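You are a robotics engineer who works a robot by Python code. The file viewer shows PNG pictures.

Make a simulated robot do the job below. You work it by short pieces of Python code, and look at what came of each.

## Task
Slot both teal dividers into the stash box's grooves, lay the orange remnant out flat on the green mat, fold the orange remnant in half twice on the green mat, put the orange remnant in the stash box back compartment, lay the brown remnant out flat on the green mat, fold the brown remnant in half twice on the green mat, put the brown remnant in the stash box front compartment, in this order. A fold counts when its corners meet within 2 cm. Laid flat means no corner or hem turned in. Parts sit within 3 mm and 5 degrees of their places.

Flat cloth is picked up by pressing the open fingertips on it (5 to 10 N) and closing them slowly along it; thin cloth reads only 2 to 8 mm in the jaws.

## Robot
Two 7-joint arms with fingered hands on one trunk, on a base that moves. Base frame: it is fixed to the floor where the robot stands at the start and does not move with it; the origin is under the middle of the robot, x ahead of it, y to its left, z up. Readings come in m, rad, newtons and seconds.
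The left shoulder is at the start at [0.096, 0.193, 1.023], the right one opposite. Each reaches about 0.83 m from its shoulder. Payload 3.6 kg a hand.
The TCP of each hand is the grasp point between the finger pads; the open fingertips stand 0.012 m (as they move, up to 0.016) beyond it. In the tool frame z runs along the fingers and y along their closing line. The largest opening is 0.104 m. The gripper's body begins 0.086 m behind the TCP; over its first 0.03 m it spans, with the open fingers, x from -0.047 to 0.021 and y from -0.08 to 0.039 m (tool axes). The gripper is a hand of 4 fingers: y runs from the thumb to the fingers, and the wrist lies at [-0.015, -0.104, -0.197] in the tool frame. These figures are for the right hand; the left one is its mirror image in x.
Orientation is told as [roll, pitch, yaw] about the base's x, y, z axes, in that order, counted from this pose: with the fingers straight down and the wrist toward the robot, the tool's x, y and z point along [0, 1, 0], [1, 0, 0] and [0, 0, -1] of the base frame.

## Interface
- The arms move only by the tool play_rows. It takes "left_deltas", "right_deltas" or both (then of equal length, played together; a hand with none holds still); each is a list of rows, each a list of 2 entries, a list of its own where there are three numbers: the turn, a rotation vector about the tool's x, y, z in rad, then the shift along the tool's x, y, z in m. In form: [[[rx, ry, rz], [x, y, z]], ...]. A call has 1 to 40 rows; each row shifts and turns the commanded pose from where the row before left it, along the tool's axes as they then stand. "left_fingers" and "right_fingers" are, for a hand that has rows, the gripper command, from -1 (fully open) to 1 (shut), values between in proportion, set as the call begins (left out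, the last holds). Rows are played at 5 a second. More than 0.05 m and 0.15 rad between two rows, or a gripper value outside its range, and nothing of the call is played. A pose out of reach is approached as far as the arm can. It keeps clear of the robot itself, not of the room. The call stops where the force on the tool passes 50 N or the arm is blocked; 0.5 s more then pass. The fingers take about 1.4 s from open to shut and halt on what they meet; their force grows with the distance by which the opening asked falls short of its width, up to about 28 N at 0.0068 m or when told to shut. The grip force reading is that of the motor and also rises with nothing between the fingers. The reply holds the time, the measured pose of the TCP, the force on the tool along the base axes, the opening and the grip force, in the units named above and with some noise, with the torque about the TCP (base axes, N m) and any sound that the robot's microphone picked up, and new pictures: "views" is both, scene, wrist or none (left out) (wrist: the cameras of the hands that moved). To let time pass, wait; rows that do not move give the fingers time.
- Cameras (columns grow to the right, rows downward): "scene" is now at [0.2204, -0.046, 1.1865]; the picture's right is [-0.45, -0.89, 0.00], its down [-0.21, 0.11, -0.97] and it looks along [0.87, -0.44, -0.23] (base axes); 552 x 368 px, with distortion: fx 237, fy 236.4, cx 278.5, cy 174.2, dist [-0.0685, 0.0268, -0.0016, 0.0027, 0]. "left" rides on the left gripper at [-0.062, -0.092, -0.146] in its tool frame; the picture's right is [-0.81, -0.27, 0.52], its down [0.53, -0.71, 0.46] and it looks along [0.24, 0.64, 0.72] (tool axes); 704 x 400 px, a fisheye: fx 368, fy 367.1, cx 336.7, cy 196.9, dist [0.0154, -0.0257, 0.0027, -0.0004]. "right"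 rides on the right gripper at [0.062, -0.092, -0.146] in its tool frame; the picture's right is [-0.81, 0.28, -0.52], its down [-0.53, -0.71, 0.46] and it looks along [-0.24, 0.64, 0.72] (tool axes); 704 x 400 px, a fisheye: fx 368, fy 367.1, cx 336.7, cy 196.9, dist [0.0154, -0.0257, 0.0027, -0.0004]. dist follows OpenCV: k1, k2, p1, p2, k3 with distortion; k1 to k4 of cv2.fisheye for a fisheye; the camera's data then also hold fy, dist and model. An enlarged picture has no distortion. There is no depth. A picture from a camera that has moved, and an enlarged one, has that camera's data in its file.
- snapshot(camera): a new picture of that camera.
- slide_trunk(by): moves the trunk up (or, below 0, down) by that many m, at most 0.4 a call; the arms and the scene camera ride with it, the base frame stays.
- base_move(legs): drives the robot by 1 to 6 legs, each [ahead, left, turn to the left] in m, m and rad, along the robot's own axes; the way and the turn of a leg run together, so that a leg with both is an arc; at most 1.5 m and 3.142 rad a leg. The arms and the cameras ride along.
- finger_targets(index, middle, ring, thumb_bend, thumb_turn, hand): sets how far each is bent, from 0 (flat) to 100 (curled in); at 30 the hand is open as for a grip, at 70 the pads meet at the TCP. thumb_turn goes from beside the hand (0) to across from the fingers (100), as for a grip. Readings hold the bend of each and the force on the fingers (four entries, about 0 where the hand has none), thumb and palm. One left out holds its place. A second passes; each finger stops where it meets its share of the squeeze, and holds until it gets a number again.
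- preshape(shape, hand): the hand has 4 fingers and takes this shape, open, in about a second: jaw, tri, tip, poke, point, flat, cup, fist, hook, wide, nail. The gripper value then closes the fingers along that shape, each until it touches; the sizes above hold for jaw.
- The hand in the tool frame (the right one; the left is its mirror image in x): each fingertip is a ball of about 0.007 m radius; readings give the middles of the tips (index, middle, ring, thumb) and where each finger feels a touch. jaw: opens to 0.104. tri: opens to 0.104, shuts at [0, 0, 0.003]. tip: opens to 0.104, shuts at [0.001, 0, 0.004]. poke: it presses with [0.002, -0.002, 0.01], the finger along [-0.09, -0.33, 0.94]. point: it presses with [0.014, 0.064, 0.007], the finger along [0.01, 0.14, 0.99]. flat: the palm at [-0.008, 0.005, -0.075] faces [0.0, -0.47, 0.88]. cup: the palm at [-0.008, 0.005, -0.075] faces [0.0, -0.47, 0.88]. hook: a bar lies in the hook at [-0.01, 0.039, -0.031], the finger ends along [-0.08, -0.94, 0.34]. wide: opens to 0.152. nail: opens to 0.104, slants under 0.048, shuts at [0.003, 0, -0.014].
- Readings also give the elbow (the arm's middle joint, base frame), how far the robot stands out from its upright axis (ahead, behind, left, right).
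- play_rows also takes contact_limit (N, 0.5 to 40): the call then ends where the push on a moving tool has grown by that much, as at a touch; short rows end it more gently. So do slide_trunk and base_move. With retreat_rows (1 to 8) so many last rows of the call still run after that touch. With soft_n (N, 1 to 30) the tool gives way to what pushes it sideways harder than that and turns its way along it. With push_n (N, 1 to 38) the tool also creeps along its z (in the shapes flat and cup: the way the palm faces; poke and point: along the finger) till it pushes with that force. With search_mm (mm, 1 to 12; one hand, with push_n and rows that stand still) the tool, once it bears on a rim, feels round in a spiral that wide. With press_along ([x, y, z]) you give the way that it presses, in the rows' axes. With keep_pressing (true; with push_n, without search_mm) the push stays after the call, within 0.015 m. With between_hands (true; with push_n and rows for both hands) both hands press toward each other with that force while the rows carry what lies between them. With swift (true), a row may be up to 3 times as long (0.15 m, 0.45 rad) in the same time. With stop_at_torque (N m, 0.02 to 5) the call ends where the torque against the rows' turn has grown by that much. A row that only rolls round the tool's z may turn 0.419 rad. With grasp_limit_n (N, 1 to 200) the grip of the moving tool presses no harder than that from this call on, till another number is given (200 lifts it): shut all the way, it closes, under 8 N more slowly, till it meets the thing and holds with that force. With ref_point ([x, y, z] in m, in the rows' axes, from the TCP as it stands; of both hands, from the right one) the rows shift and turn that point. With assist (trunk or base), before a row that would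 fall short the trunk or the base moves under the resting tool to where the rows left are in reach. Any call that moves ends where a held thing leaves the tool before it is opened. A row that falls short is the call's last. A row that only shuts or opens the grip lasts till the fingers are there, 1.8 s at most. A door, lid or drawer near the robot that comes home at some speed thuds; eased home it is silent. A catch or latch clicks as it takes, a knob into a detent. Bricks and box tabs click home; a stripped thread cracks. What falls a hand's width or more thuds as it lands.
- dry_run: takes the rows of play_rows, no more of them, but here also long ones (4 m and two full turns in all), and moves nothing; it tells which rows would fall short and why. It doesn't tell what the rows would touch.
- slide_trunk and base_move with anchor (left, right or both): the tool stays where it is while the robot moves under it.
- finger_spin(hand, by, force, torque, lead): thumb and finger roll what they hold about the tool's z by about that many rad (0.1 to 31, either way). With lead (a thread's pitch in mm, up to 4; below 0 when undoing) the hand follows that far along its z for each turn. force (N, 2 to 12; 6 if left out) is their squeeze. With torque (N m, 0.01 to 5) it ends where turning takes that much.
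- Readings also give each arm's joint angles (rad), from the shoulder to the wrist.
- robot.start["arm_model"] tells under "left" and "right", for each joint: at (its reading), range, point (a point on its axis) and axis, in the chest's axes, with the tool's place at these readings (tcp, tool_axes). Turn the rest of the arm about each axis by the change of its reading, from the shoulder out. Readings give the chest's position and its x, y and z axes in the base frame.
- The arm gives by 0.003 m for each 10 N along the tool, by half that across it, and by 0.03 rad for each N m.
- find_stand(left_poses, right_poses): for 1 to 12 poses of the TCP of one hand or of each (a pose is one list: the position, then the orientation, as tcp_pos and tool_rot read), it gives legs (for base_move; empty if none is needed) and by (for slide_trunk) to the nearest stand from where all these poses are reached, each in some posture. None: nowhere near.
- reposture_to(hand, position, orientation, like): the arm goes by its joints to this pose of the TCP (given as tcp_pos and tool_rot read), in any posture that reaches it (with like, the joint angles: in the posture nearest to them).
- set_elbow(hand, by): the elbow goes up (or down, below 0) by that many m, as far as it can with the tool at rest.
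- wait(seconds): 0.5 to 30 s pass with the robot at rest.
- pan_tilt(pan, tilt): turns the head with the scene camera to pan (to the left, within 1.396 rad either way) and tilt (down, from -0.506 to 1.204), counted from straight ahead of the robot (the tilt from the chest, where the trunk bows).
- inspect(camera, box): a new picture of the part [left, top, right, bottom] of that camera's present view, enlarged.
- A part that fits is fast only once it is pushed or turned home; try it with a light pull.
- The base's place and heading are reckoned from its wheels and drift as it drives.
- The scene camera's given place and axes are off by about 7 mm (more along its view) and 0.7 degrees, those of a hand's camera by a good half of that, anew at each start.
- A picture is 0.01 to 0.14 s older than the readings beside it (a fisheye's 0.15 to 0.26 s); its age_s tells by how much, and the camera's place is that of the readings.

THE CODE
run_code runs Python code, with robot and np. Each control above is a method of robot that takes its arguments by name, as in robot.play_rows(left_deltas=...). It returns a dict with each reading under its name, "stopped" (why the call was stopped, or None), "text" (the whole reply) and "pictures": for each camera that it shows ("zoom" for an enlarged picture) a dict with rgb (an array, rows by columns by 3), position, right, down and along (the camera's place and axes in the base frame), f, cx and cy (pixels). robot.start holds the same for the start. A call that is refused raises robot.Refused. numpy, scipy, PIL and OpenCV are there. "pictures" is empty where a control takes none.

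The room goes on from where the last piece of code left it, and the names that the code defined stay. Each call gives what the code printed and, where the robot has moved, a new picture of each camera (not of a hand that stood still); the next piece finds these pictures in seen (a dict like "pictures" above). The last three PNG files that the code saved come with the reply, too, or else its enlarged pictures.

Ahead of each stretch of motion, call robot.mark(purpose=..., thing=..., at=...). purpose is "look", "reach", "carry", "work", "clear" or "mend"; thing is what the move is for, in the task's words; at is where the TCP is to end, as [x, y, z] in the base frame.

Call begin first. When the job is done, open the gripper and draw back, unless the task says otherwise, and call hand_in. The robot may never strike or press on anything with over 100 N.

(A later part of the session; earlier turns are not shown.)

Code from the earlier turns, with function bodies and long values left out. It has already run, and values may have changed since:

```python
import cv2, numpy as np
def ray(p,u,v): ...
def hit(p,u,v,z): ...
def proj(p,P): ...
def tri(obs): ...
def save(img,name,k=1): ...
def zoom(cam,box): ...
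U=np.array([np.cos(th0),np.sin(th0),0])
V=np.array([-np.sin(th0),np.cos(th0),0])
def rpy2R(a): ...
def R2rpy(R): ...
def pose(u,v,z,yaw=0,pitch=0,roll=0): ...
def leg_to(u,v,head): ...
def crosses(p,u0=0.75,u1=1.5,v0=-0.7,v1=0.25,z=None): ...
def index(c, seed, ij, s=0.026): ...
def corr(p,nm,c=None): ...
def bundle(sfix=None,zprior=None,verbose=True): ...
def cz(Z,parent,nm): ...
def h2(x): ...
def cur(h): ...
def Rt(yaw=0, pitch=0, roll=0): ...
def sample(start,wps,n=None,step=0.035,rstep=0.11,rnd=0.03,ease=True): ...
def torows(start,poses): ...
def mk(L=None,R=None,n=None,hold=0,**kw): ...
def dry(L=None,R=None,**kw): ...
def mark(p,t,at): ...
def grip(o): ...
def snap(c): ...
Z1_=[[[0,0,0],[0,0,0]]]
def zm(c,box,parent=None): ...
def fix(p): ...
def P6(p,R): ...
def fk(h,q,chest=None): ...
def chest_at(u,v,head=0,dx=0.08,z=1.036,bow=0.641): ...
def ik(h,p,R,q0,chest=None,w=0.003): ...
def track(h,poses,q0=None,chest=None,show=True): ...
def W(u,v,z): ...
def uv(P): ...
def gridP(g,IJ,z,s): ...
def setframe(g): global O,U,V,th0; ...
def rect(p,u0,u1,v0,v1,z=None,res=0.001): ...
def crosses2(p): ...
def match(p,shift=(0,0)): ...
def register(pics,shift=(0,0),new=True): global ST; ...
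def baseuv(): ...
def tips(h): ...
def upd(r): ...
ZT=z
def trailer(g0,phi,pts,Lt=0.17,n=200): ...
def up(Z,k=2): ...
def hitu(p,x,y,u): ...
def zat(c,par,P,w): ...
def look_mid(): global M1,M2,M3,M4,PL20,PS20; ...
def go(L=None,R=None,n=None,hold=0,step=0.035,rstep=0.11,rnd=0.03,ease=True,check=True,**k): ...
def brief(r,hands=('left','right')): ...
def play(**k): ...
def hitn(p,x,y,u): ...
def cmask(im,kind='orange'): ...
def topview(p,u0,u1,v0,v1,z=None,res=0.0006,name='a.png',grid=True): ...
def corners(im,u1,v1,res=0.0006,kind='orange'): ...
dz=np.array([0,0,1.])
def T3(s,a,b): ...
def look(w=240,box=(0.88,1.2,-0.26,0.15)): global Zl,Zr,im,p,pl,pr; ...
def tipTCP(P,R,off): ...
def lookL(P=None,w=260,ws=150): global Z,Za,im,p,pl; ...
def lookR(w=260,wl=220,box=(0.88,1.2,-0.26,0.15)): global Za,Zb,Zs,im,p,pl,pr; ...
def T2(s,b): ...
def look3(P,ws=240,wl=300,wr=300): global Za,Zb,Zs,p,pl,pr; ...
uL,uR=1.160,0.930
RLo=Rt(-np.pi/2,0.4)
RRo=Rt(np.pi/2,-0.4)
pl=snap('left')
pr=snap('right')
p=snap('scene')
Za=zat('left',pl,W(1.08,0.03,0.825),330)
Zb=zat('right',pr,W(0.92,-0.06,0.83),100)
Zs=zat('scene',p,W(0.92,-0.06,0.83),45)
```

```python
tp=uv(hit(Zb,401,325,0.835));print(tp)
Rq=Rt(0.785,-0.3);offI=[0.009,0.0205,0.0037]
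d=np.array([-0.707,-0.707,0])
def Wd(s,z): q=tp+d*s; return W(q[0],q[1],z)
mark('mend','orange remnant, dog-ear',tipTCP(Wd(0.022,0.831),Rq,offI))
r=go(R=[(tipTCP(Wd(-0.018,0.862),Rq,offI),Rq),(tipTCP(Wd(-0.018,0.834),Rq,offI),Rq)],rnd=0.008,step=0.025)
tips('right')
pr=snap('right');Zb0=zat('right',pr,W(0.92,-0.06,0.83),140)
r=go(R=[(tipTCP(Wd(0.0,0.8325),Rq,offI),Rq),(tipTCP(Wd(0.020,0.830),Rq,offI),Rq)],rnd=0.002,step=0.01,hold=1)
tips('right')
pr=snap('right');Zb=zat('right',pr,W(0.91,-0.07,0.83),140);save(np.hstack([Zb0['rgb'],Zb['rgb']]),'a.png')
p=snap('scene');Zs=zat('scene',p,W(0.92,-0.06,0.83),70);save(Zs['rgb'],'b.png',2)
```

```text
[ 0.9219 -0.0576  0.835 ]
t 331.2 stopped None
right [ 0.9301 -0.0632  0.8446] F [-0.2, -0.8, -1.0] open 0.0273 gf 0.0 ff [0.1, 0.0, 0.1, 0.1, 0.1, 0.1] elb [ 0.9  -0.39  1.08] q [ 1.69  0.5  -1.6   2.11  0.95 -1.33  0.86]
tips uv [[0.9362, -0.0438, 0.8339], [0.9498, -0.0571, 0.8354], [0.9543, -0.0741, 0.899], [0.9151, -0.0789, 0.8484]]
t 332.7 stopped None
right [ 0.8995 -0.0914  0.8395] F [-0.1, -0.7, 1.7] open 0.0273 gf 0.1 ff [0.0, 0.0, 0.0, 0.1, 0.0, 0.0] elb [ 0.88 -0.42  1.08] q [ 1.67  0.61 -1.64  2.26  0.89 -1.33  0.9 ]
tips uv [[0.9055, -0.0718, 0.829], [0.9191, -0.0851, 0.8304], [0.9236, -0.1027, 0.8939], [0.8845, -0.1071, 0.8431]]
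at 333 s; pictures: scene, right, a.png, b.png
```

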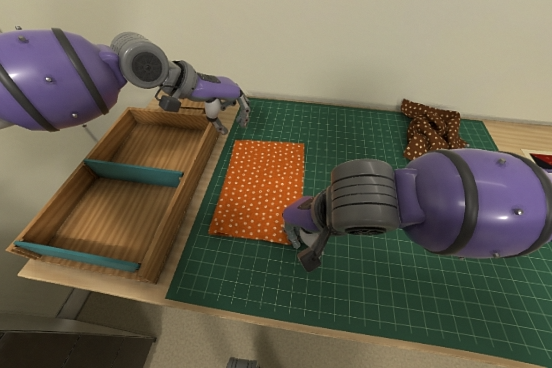

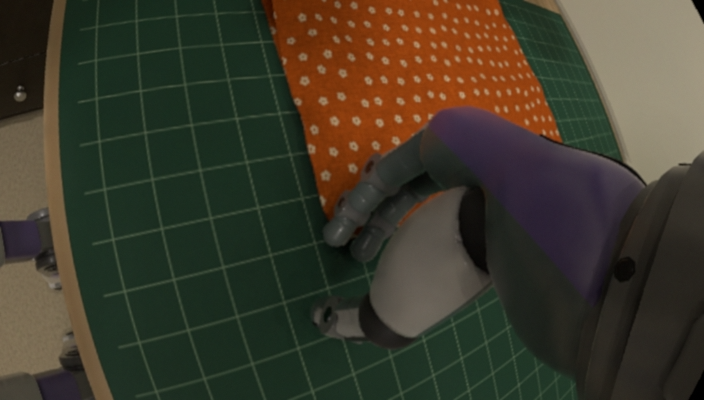

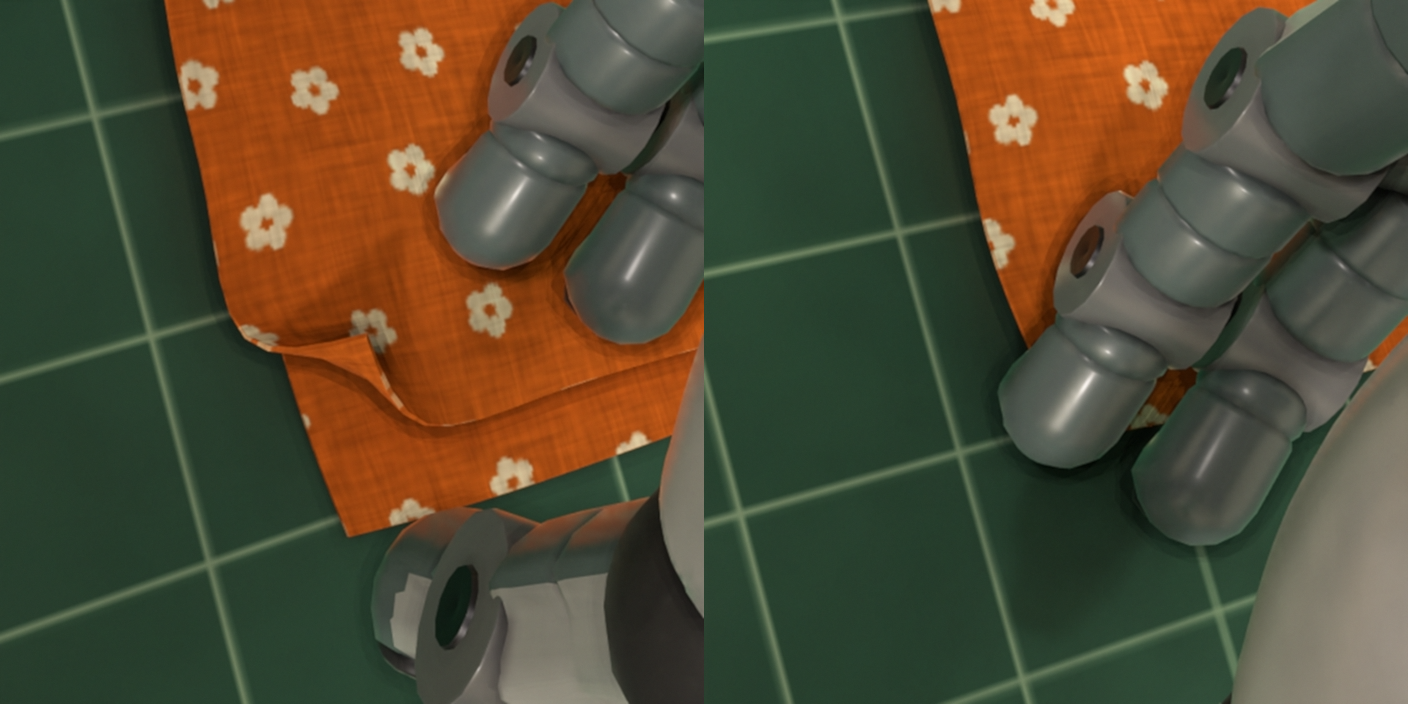

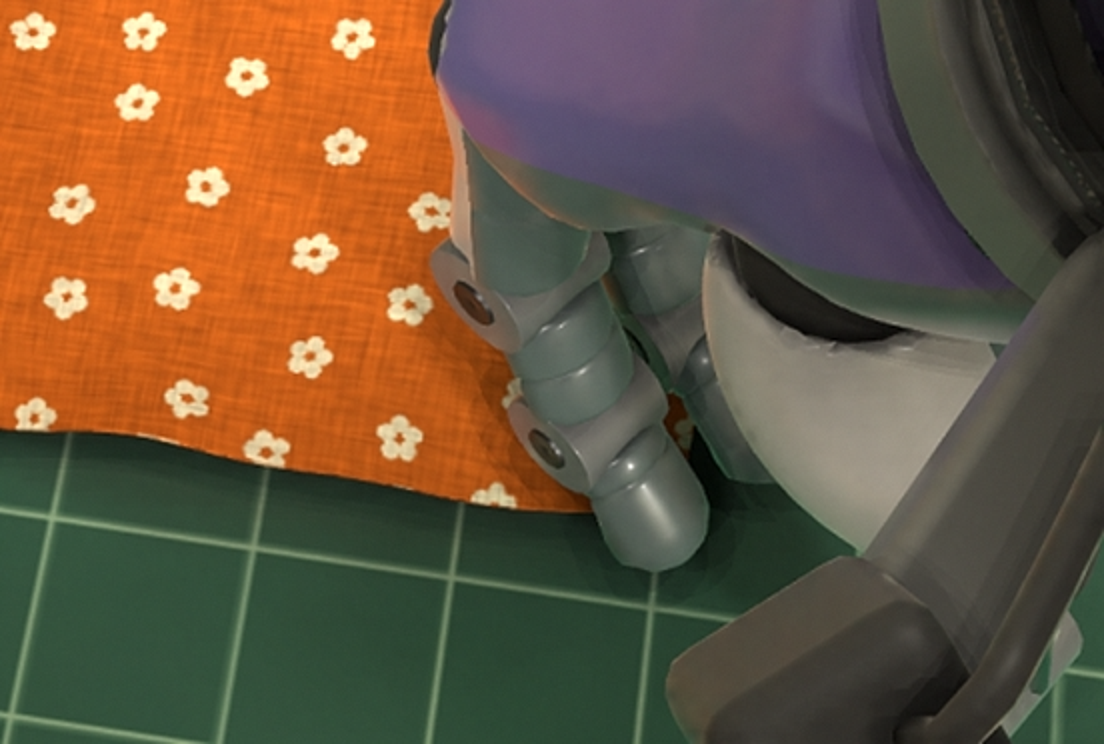

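```python
RmL=Rt(0.04-0.06,0,-0.08);RmR=Rt(0.04+0.06,0,0.08)
mL=W(1.0445,0.095,0.83);mR=W(1.0505,-0.052,0.83)
pr0=cur('right')[0]
dry(L=[(mL+0.05*dz,RmL),(mL,RmL),(mL+0.16*dz-0.04*U,RmL),(mL+0.10*dz+0.09*U,RmL),(mL+0.012*dz+0.2*U,RmL)],R=[(mR+0.05*dz,RmR),(mR,RmR),(mR+0.16*dz-0.04*U,RmR),(mR+0.10*dz+0.09*U,RmR),(mR+0.012*dz+0.2*U,RmR)])
mark('reach','orange remnant, middle line',mL)
r=go(L=[(mL+0.06*dz+0.01*V,RmL),(mL+0.028*dz,RmL)],R=[(pr0+0.035*dz,Rq),(mR+0.06*dz-0.03*U-0.03*V,RmR),(mR+0.028*dz,RmR)],left_fingers=grip(0.036),right_fingers=grip(0.036),rnd=0.015,hold=1)
tips('left');tips('right')
pl=snap('left');pr=snap('right');p=snap('scene')
box=(0.86,1.24,-0.12,0.16)
ims=[rect(q_,*box,ZT+0.003,0.0006) for q_ in(pl,pr)];im=topview(p,*box,res=0.0006,name='b.png');save(np.hstack(ims+[im]),'a.png')
for i_ in ims+[im]:
    try: print({k:v.round(4) for k,v in corners(i_,1.24,0.16).items()})
    except Exception as e: print(e)
```

```text
every row is in reach
left fingertips at the last pose, as now bent (base frame): [[1.108, -0.612, 0.839], [1.117, -0.598, 0.838], [1.106, -0.564, 0.896], [1.077, -0.581, 0.839]]
right fingertips at the last pose, as now bent (base frame): [[1.045, -0.723, 0.839], [1.036, -0.739, 0.838], [1.002, -0.745, 0.895], [1.002, -0.712, 0.839]]
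t 335.8 stopped None
left [1.0442 0.0946 0.8585] F [-0.3, -0.5, -0.1] open 0.0334 gf 0.1 ff [0.0, 0.0, 0.0, 0.0, 0.1, 0.1] elb [0.8  0.38 1.1 ] q [ 1.61  1.05 -1.5   2.17  0.61 -1.13  1.32]
right [ 1.0513 -0.0521  0.8588] F [-0.1, 0.5, -0.6] open 0.0343 gf 0.2 ff [0.1, 0.0, 0.0, 0.0, 0.0, 0.0] elb [ 0.9  -0.38  1.06] q [ 1.63  0.45 -1.51  1.95  0.54 -1.41  1.45]
tips uv [[1.0693, 0.0842, 0.8543], [1.0692, 0.1015, 0.8535], [1.0377, 0.1238, 0.9132], [1.018, 0.0953, 0.8556]]
tips uv [[1.0752, -0.0407, 0.8559], [1.0771, -0.0582, 0.8539], [1.0464, -0.0816, 0.9115], [1.0245, -0.0537, 0.8552]]
{'FL': array([1.1794, 0.097 ]), 'FR': array([ 1.1866, -0.0662]), 'NL': array([0.9784, 0.1102]), 'NR': array([ 0.9052, -0.0506])}
{'FL': array([1.1782, 0.118 ]), 'FR': array([ 1.1866, -0.0494]), 'NL': array([0.9046, 0.0538]), 'NR': array([ 0.9922, -0.0782])}
{'FL': array([1.1752, 0.1144]), 'FR': array([ 1.186 , -0.0266]), 'NL': array([0.9058, 0.1078]), 'NR': array([ 0.9124, -0.0752])}
at 336 s; pictures: scene, right, left, b.png, a.png
```

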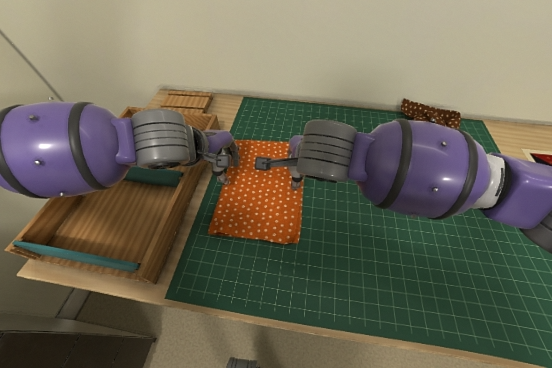

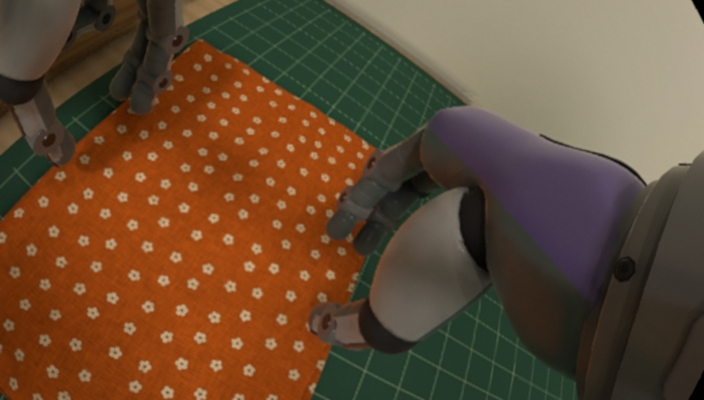

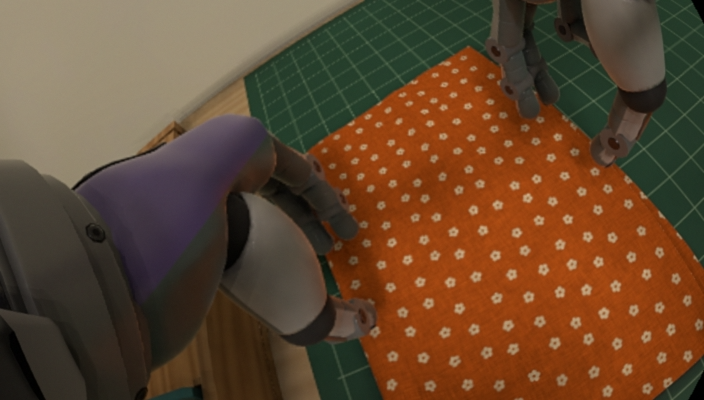

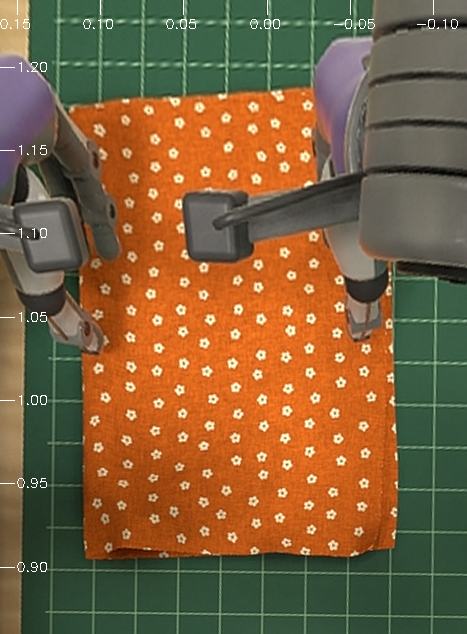

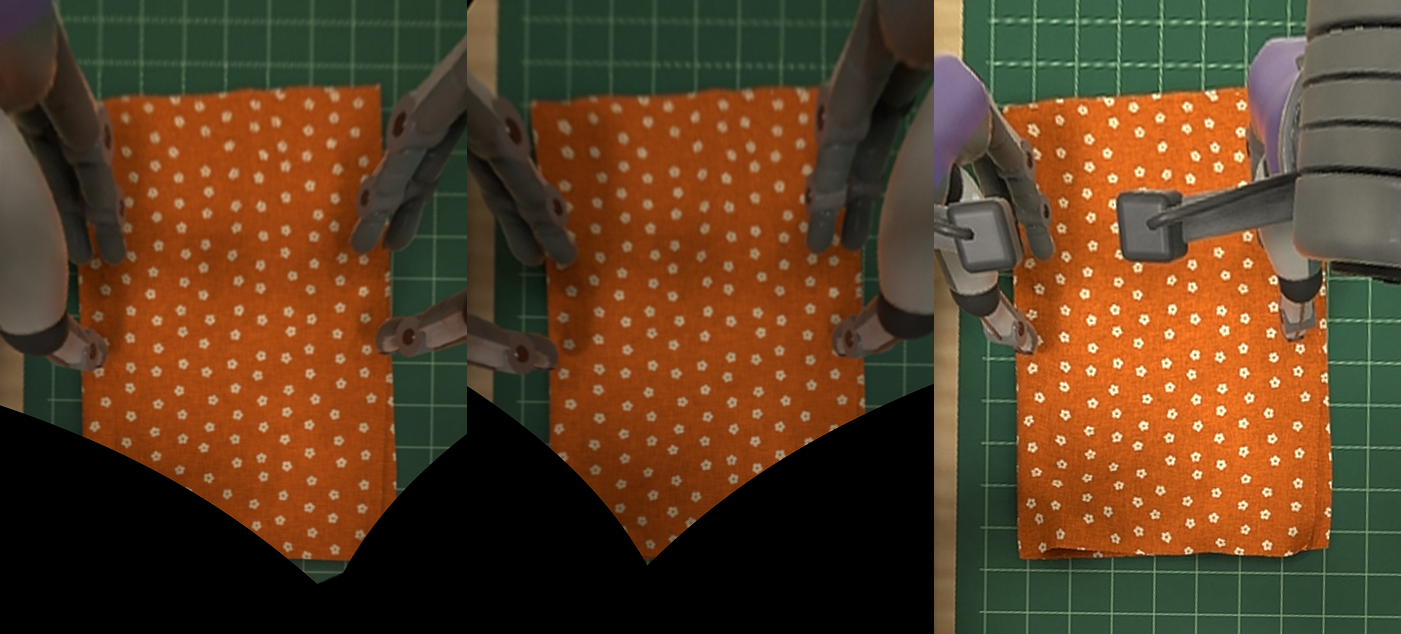

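```python
Zs=zat('scene',p,W(0.92,-0.06,0.83),45);save(Zs['rgb'],'b.png',2)
Zs2=zat('scene',p,W(0.92,0.09,0.83),45);save(Zs2['rgb'],'a.png',2)
```

```text
at 336 s; pictures: b.png, a.png
```

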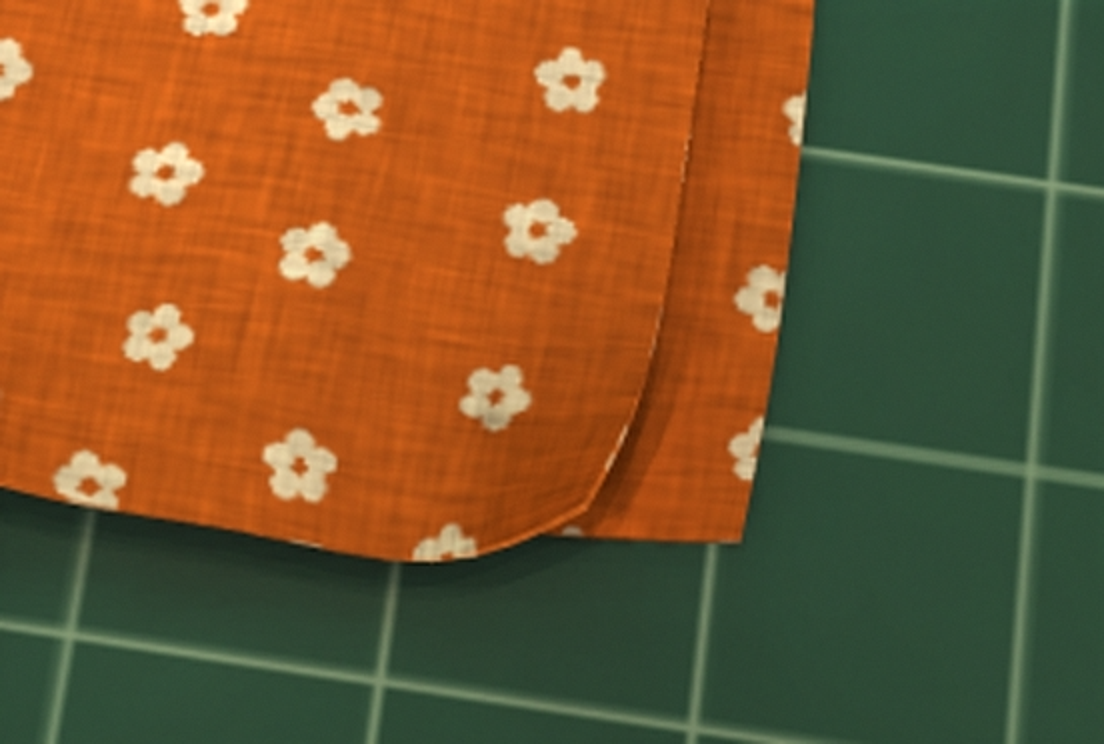

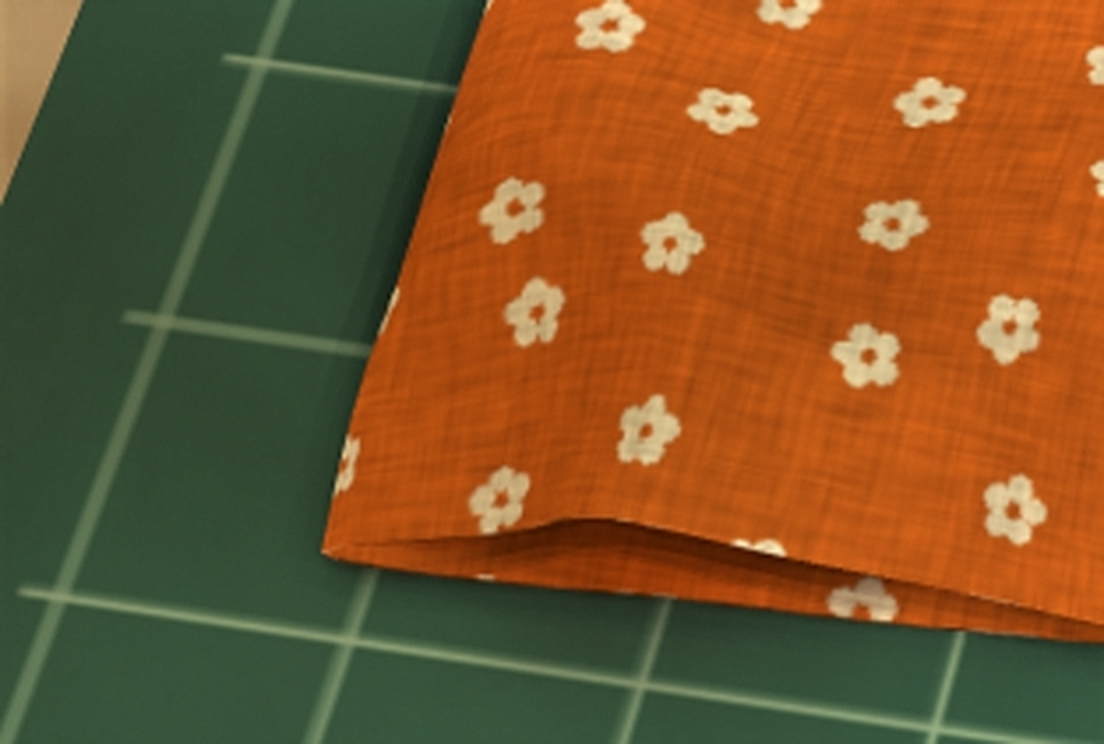

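```python
mL=W(1.045,0.095,0.83);mR=W(1.051,-0.052,0.83)
mark('work','orange remnant, second fold',mL)
r=go(L=[(mL+0.012*dz,RmL),(mL,RmL)],R=[(mR+0.012*dz,RmR),(mR,RmR)],n=5,rnd=0.002,contact_limit=3)
r=play(left_deltas=Z1_*2,right_deltas=Z1_*2,push_n=6)
tips('left');tips('right')
r=play(left_deltas=Z1_*8,right_deltas=Z1_*8,left_fingers=1,right_fingers=1,grasp_limit_n=7,push_n=6)
tips('left');tips('right')
pl=snap('left');pr=snap('right');p=snap('scene')
Za=zat('left',pl,W(1.045,0.02,0.83),380);Zb=zat('right',pr,W(1.045,0.02,0.83),380);save(np.hstack([Za['rgb'],Zb['rgb']]),'a.png')
im=topview(p,*box,res=0.0005,name='b.png');print(corners(im,1.24,0.16,res=0.0005))
```

```text
t 337.7 stopped stopped in row 5 (left hand): the force on the tool changed by as much as was asked; the commanded pose now lies on the row's line, as far along as the tool got
left [1.0449 0.095  0.8332] F [0.2, 0.5, 1.6] open 0.0345 gf 0.1 ff [0.0, 0.1, 0.0, 0.1, 0.0, 0.0] elb [0.8  0.37 1.09] q [ 1.55  1.03 -1.51  2.13  0.54 -1.1   1.35]
right [ 1.0518 -0.0512  0.8341] F [1.1, 0.2, 1.9] open 0.0351 gf 0.0 ff [0.1, 0.0, 0.0, 0.0, 0.0, 0.0] elb [ 0.89 -0.38  1.05] q [ 1.6   0.45 -1.54  1.91  0.5  -1.35  1.46]
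t 338.6 stopped None
left [1.0453 0.0951 0.8327] F [-0.5, 1.1, 7.0] open 0.0357 gf 0.1 ff [0.0, 0.0, 0.1, 0.0, 0.1, 0.0] elb [0.8  0.37 1.09] q [ 1.55  1.03 -1.51  2.12  0.54 -1.1   1.35]
right [ 1.0518 -0.0515  0.8337] F [-1.0, 0.0, 4.2] open 0.0353 gf 0.1 ff [0.0, 0.0, 0.0, 0.0, 0.1, 0.0] elb [ 0.89 -0.38  1.05] q [ 1.59  0.45 -1.54  1.91  0.5  -1.35  1.46]
tips uv [[1.0701, 0.0849, 0.8294], [1.071, 0.1025, 0.8285], [1.0385, 0.1242, 0.8874], [1.019, 0.0956, 0.8298]]
tips uv [[1.0758, -0.0401, 0.8307], [1.0779, -0.0568, 0.8288], [1.0474, -0.0814, 0.8862], [1.0251, -0.053, 0.8303]]
t 340.8 stopped None
left [1.0425 0.0944 0.8336] F [-2.1, -0.1, 5.3] open 0.0018 gf 6.9 ff [0.0, 0.0, 0.0, 0.0, 0.0, 0.1] elb [0.8  0.37 1.09] q [ 1.55  1.03 -1.51  2.13  0.54 -1.1   1.35]
right [ 1.0496 -0.0524  0.8331] F [-0.7, 1.1, 5.6] open 0.0 gf 7.2 ff [0.0, 0.0, 0.1, 0.0, 0.1, 0.1] elb [ 0.89 -0.37  1.05] q [ 1.59  0.45 -1.54  1.91  0.5  -1.35  1.46]
tips uv [[1.0438, 0.0867, 0.83], [1.045, 0.1028, 0.8297], [1.0366, 0.1243, 0.8903], [1.0273, 0.0941, 0.83]]
tips uv [[1.0514, -0.0432, 0.8291], [1.0581, -0.0606, 0.8309], [1.0465, -0.0831, 0.8899], [1.0408, -0.0547, 0.8304]]
{'FL': array([1.1755, 0.121 ]), 'FR': array([ 1.174, -0.033]), 'NL': array([0.9105, 0.1065]), 'NR': array([ 0.9185, -0.0775])}
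at 341 s; pictures: scene, right, left, a.png, b.png
```

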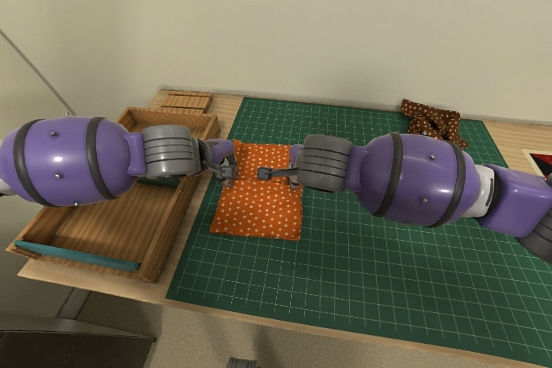

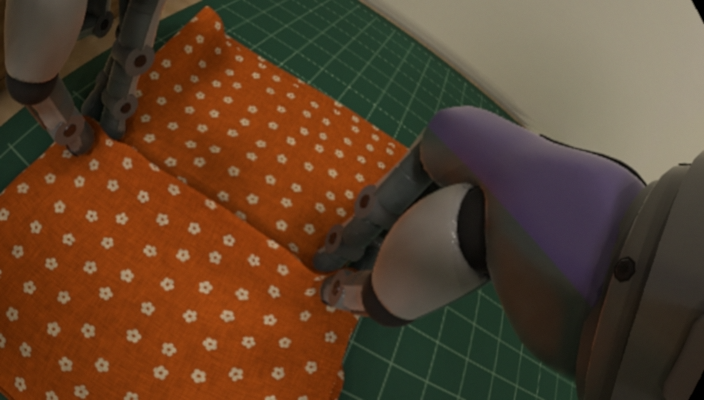

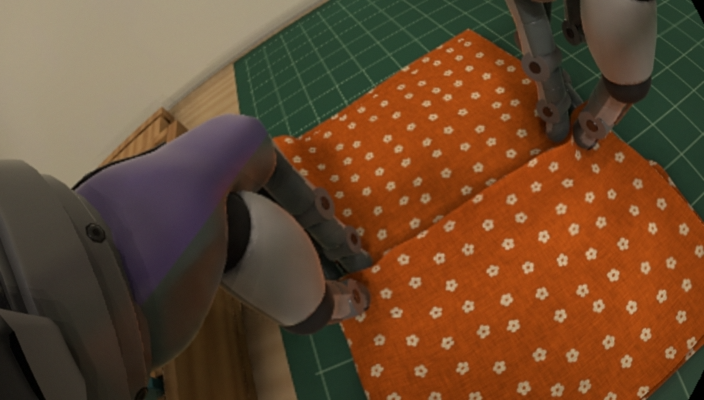

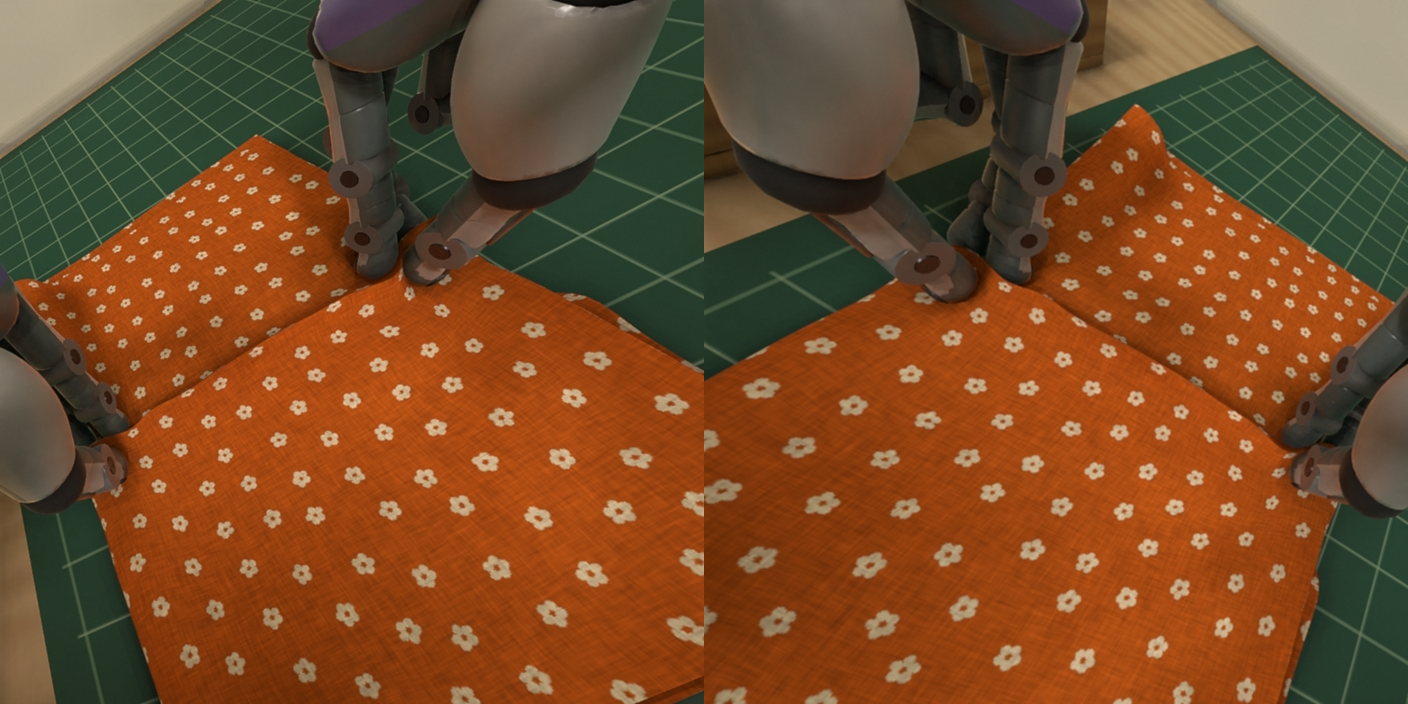

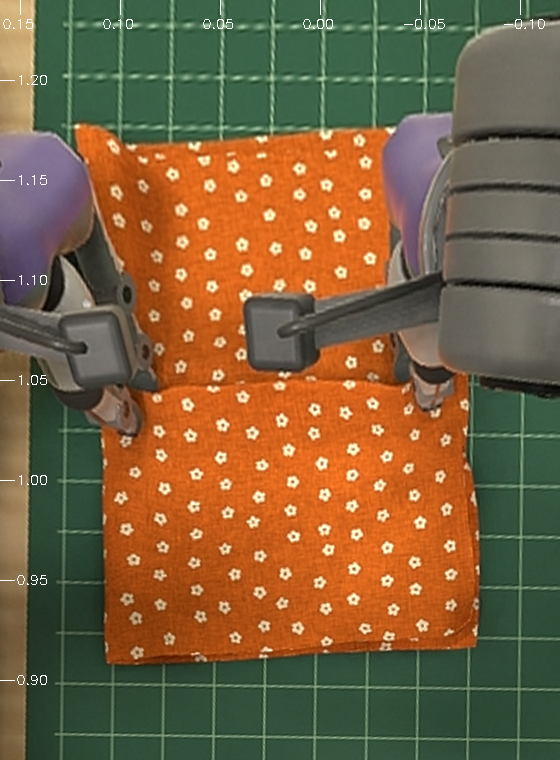

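```python
pl0,pr0=cur('left')[0],cur('right')[0]
mark('work','orange remnant, second fold',pl0+0.06*dz)
r=go(L=[(pl0+0.06*dz,RmL)],R=[(pr0+0.06*dz,RmR)],grasp_limit_n=12,step=0.02)
pl=snap('left');pr=snap('right');p=snap('scene')
Za=zat('left',pl,W(1.03,0.02,0.85),380);Zb=zat('right',pr,W(1.03,0.02,0.85),380);save(np.hstack([Za['rgb'],Zb['rgb']]),'a.png')
Zs=zat('scene',p,W(1.03,0.02,0.85),160);save(Zs['rgb'],'b.png',2)
```

```text
t 342.4 stopped None
left [1.0445 0.0945 0.89  ] F [0.2, -0.1, 0.9] open 0.0 gf 11.8 ff [0.0, 0.1, 0.1, 0.0, 0.0, 0.0] elb [0.8  0.38 1.11] q [ 1.65  1.07 -1.43  2.2   0.71 -1.2   1.28]
right [ 1.0506 -0.0523  0.8905] F [-0.6, 0.4, 0.6] open 0.0 gf 12.3 ff [0.0, 0.1, 0.1, 0.0, 0.0, 0.1] elb [ 0.9  -0.38  1.07] q [ 1.68  0.46 -1.47  1.99  0.62 -1.46  1.44]
at 342 s; pictures: scene, right, left, a.png, b.png
```

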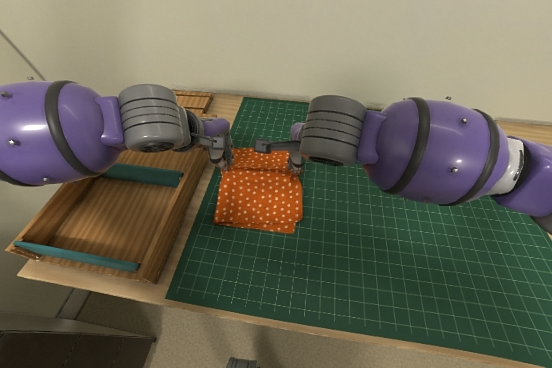

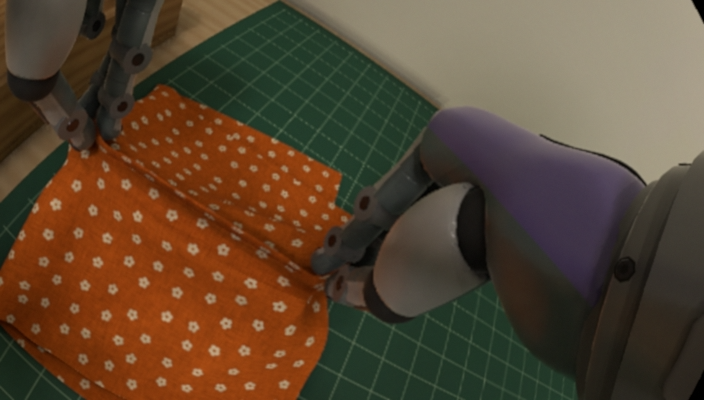

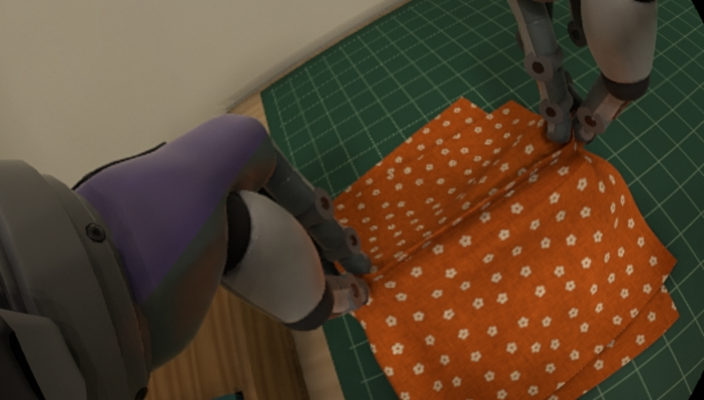

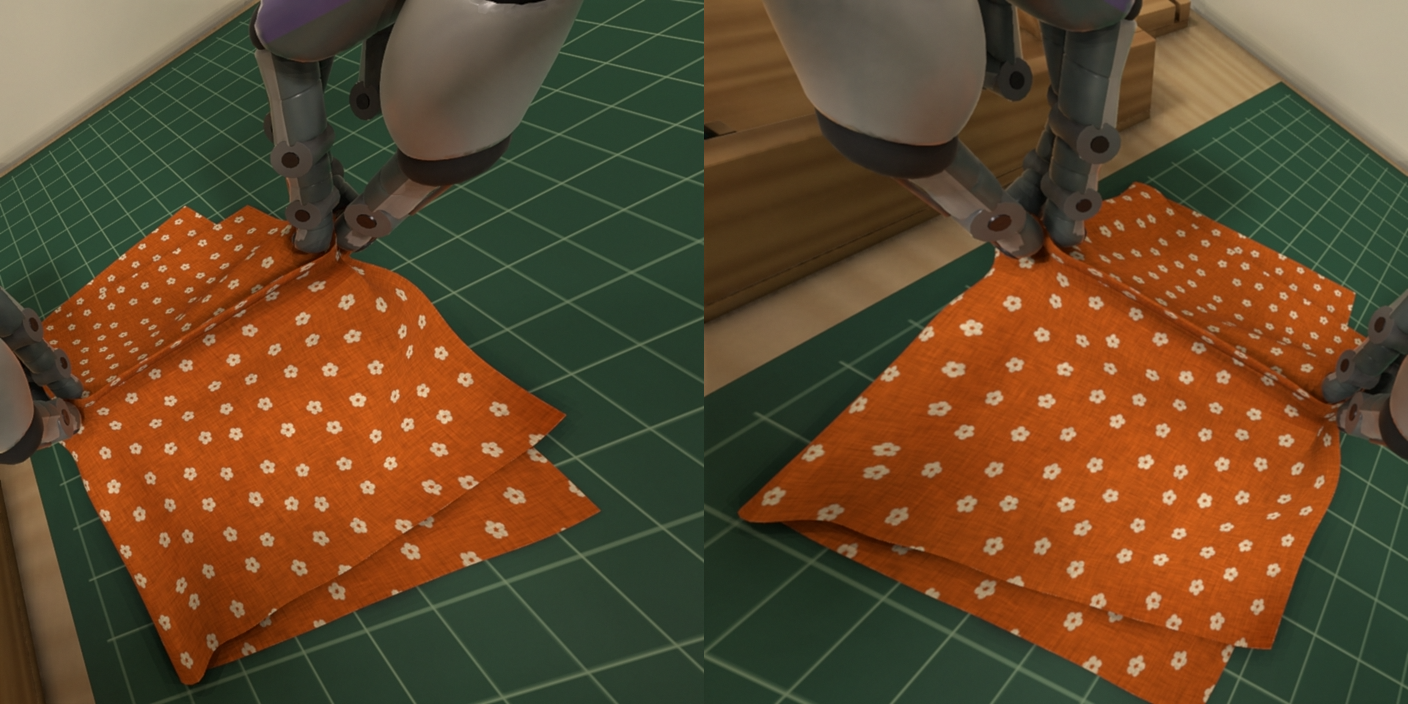

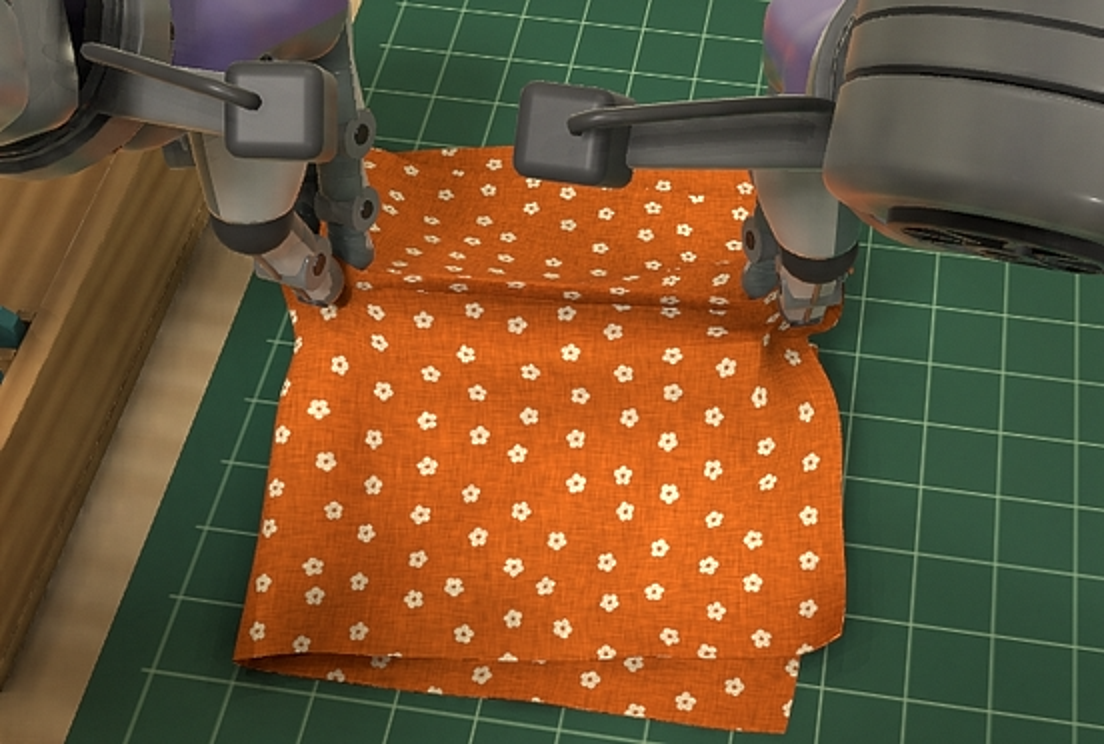

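```python
mark('mend','orange remnant, second fold',pl0)
r=go(L=[(pl0+0.002*dz,RmL)],R=[(pr0+0.002*dz,RmR)],step=0.02)
r=play(left_deltas=Z1_*3,right_deltas=Z1_*3,left_fingers=grip(0.06),right_fingers=grip(0.06))
tips('left');tips('right')
pl=snap('left');pr=snap('right');p=snap('scene')
Za=zat('left',pl,W(1.03,0.02,0.83),400);Zb=zat('right',pr,W(1.03,0.02,0.83),400);save(np.hstack([Za['rgb'],Zb['rgb']]),'a.png')
im=topview(p,*box,res=0.0005,name='b.png');print(corners(im,1.24,0.16,res=0.0005))
```

```text
t 343.8 stopped None
left [1.0419 0.0957 0.8368] F [0.0, -0.2, 1.9] open 0.0 gf 11.6 ff [0.0, 0.0, 0.0, 0.0, 0.0, 0.0] elb [0.8  0.37 1.09] q [ 1.54  1.03 -1.5   2.14  0.55 -1.11  1.34]
right [ 1.0509 -0.0532  0.8358] F [0.2, 0.1, 2.7] open 0.0 gf 12.3 ff [0.0, 0.1, 0.1, 0.1, 0.0, 0.1] elb [ 0.89 -0.38  1.05] q [ 1.58  0.45 -1.53  1.92  0.49 -1.37  1.45]
t 345.4 stopped None
left [1.0421 0.0955 0.8366] F [0.2, -0.6, 0.1] open 0.0608 gf 0.0 ff [0.0, 0.0, 0.0, 0.0, 0.0, 0.0] elb [0.79 0.37 1.09] q [ 1.54  1.03 -1.5   2.14  0.55 -1.11  1.34]
right [ 1.051  -0.0533  0.8353] F [0.0, 0.4, 0.2] open 0.0608 gf 0.1 ff [0.0, 0.0, 0.0, 0.0, 0.1, 0.0] elb [ 0.89 -0.38  1.05] q [ 1.58  0.45 -1.53  1.92  0.49 -1.37  1.45]
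tips uv [[1.0788, 0.085, 0.8332], [1.0788, 0.1036, 0.8319], [1.0354, 0.1251, 0.889], [1.004, 0.0958, 0.834]]
tips uv [[1.0866, -0.0401, 0.8322], [1.0891, -0.0584, 0.8307], [1.0455, -0.0829, 0.8882], [1.0136, -0.0581, 0.8322]]
{'FL': array([1.172 , 0.1185]), 'FR': array([ 1.1855, -0.0425]), 'NL': array([0.9355, 0.111 ]), 'NR': array([ 0.9465, -0.0685])}
at 345 s; pictures: scene, right, left, a.png, b.png
```

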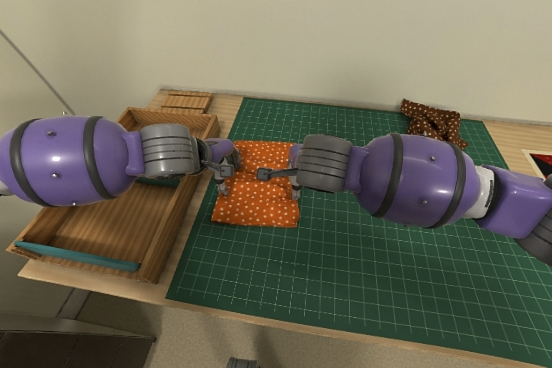

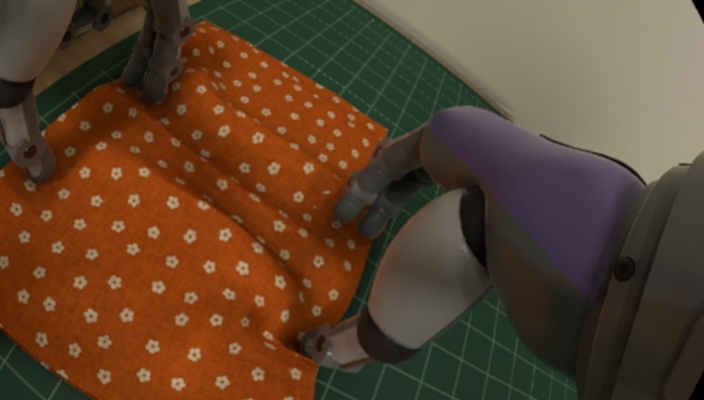

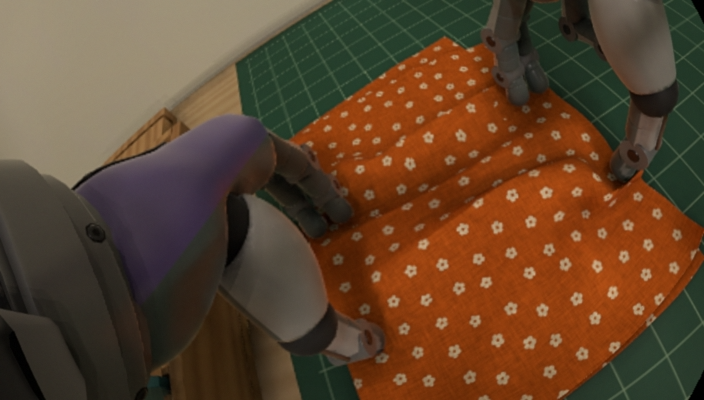

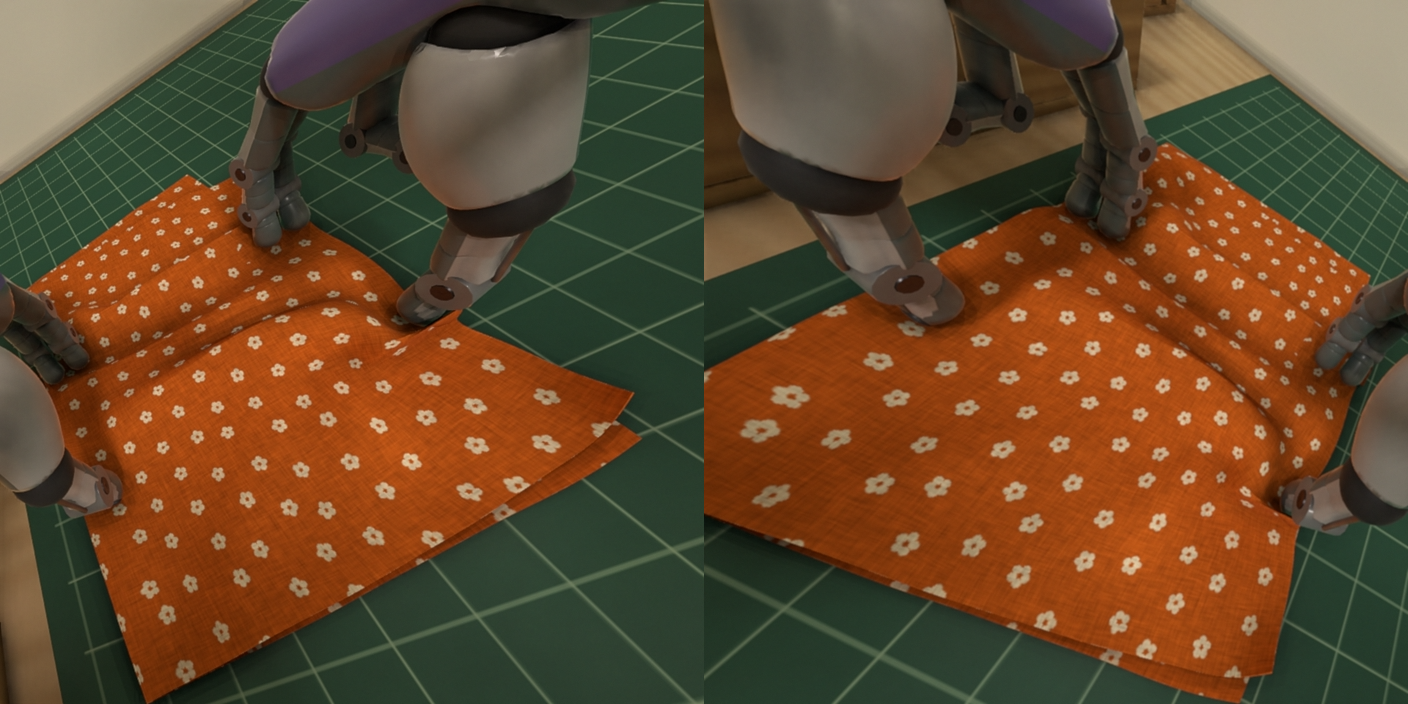

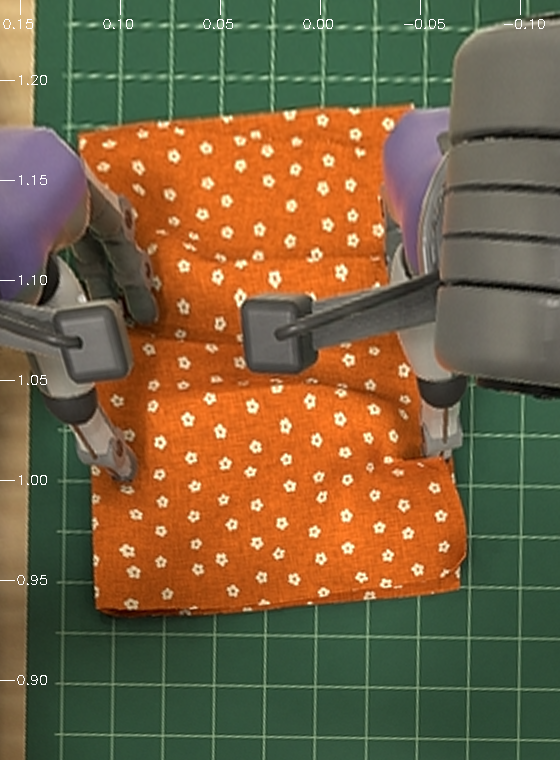

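```python
pl0,pr0=cur('left')[0],cur('right')[0]
mark('mend','orange remnant, folded once',W(1.15,0.11,0.90))
r=go(L=[(pl0+0.04*dz,RmL),(W(1.15,0.12,0.91),Rt(-1.35,0.1))],R=[(pr0+0.04*dz,RmR),(W(0.97,-0.15,0.89),Rt(1.3,0))],rnd=0.015,left_fingers=grip(0.04),right_fingers=grip(0.04))
pl=snap('left');pr=snap('right');p=snap('scene')
Za=zat('left',pl,W(1.07,0.05,0.825),380);Zb=zat('right',pr,W(1.02,0.0,0.825),330);save(np.hstack([Za['rgb'],Zb['rgb']]),'a.png')
im=topview(p,*box,res=0.0004,name='b.png')
```

```text
t 349.3 stopped None
left [1.1512 0.1213 0.9096] F [0.4, 0.4, -0.1] open 0.0404 gf 0.0 ff [0.1, 0.0, 0.0, 0.0, 0.0, 0.0] elb [0.86 0.33 1.12] q [ 1.76  0.82 -1.33  1.2   2.05 -1.13 -1.14]
right [ 0.9688 -0.1483  0.8909] F [0.3, -0.3, 0.6] open 0.0405 gf 0.1 ff [0.1, 0.0, 0.1, 0.0, 0.0, 0.1] elb [ 0.82 -0.5   1.14] q [ 1.85  0.96 -1.65  2.13  1.44 -0.79 -0.16]
at 349 s; pictures: scene, right, left, a.png, b.png
```

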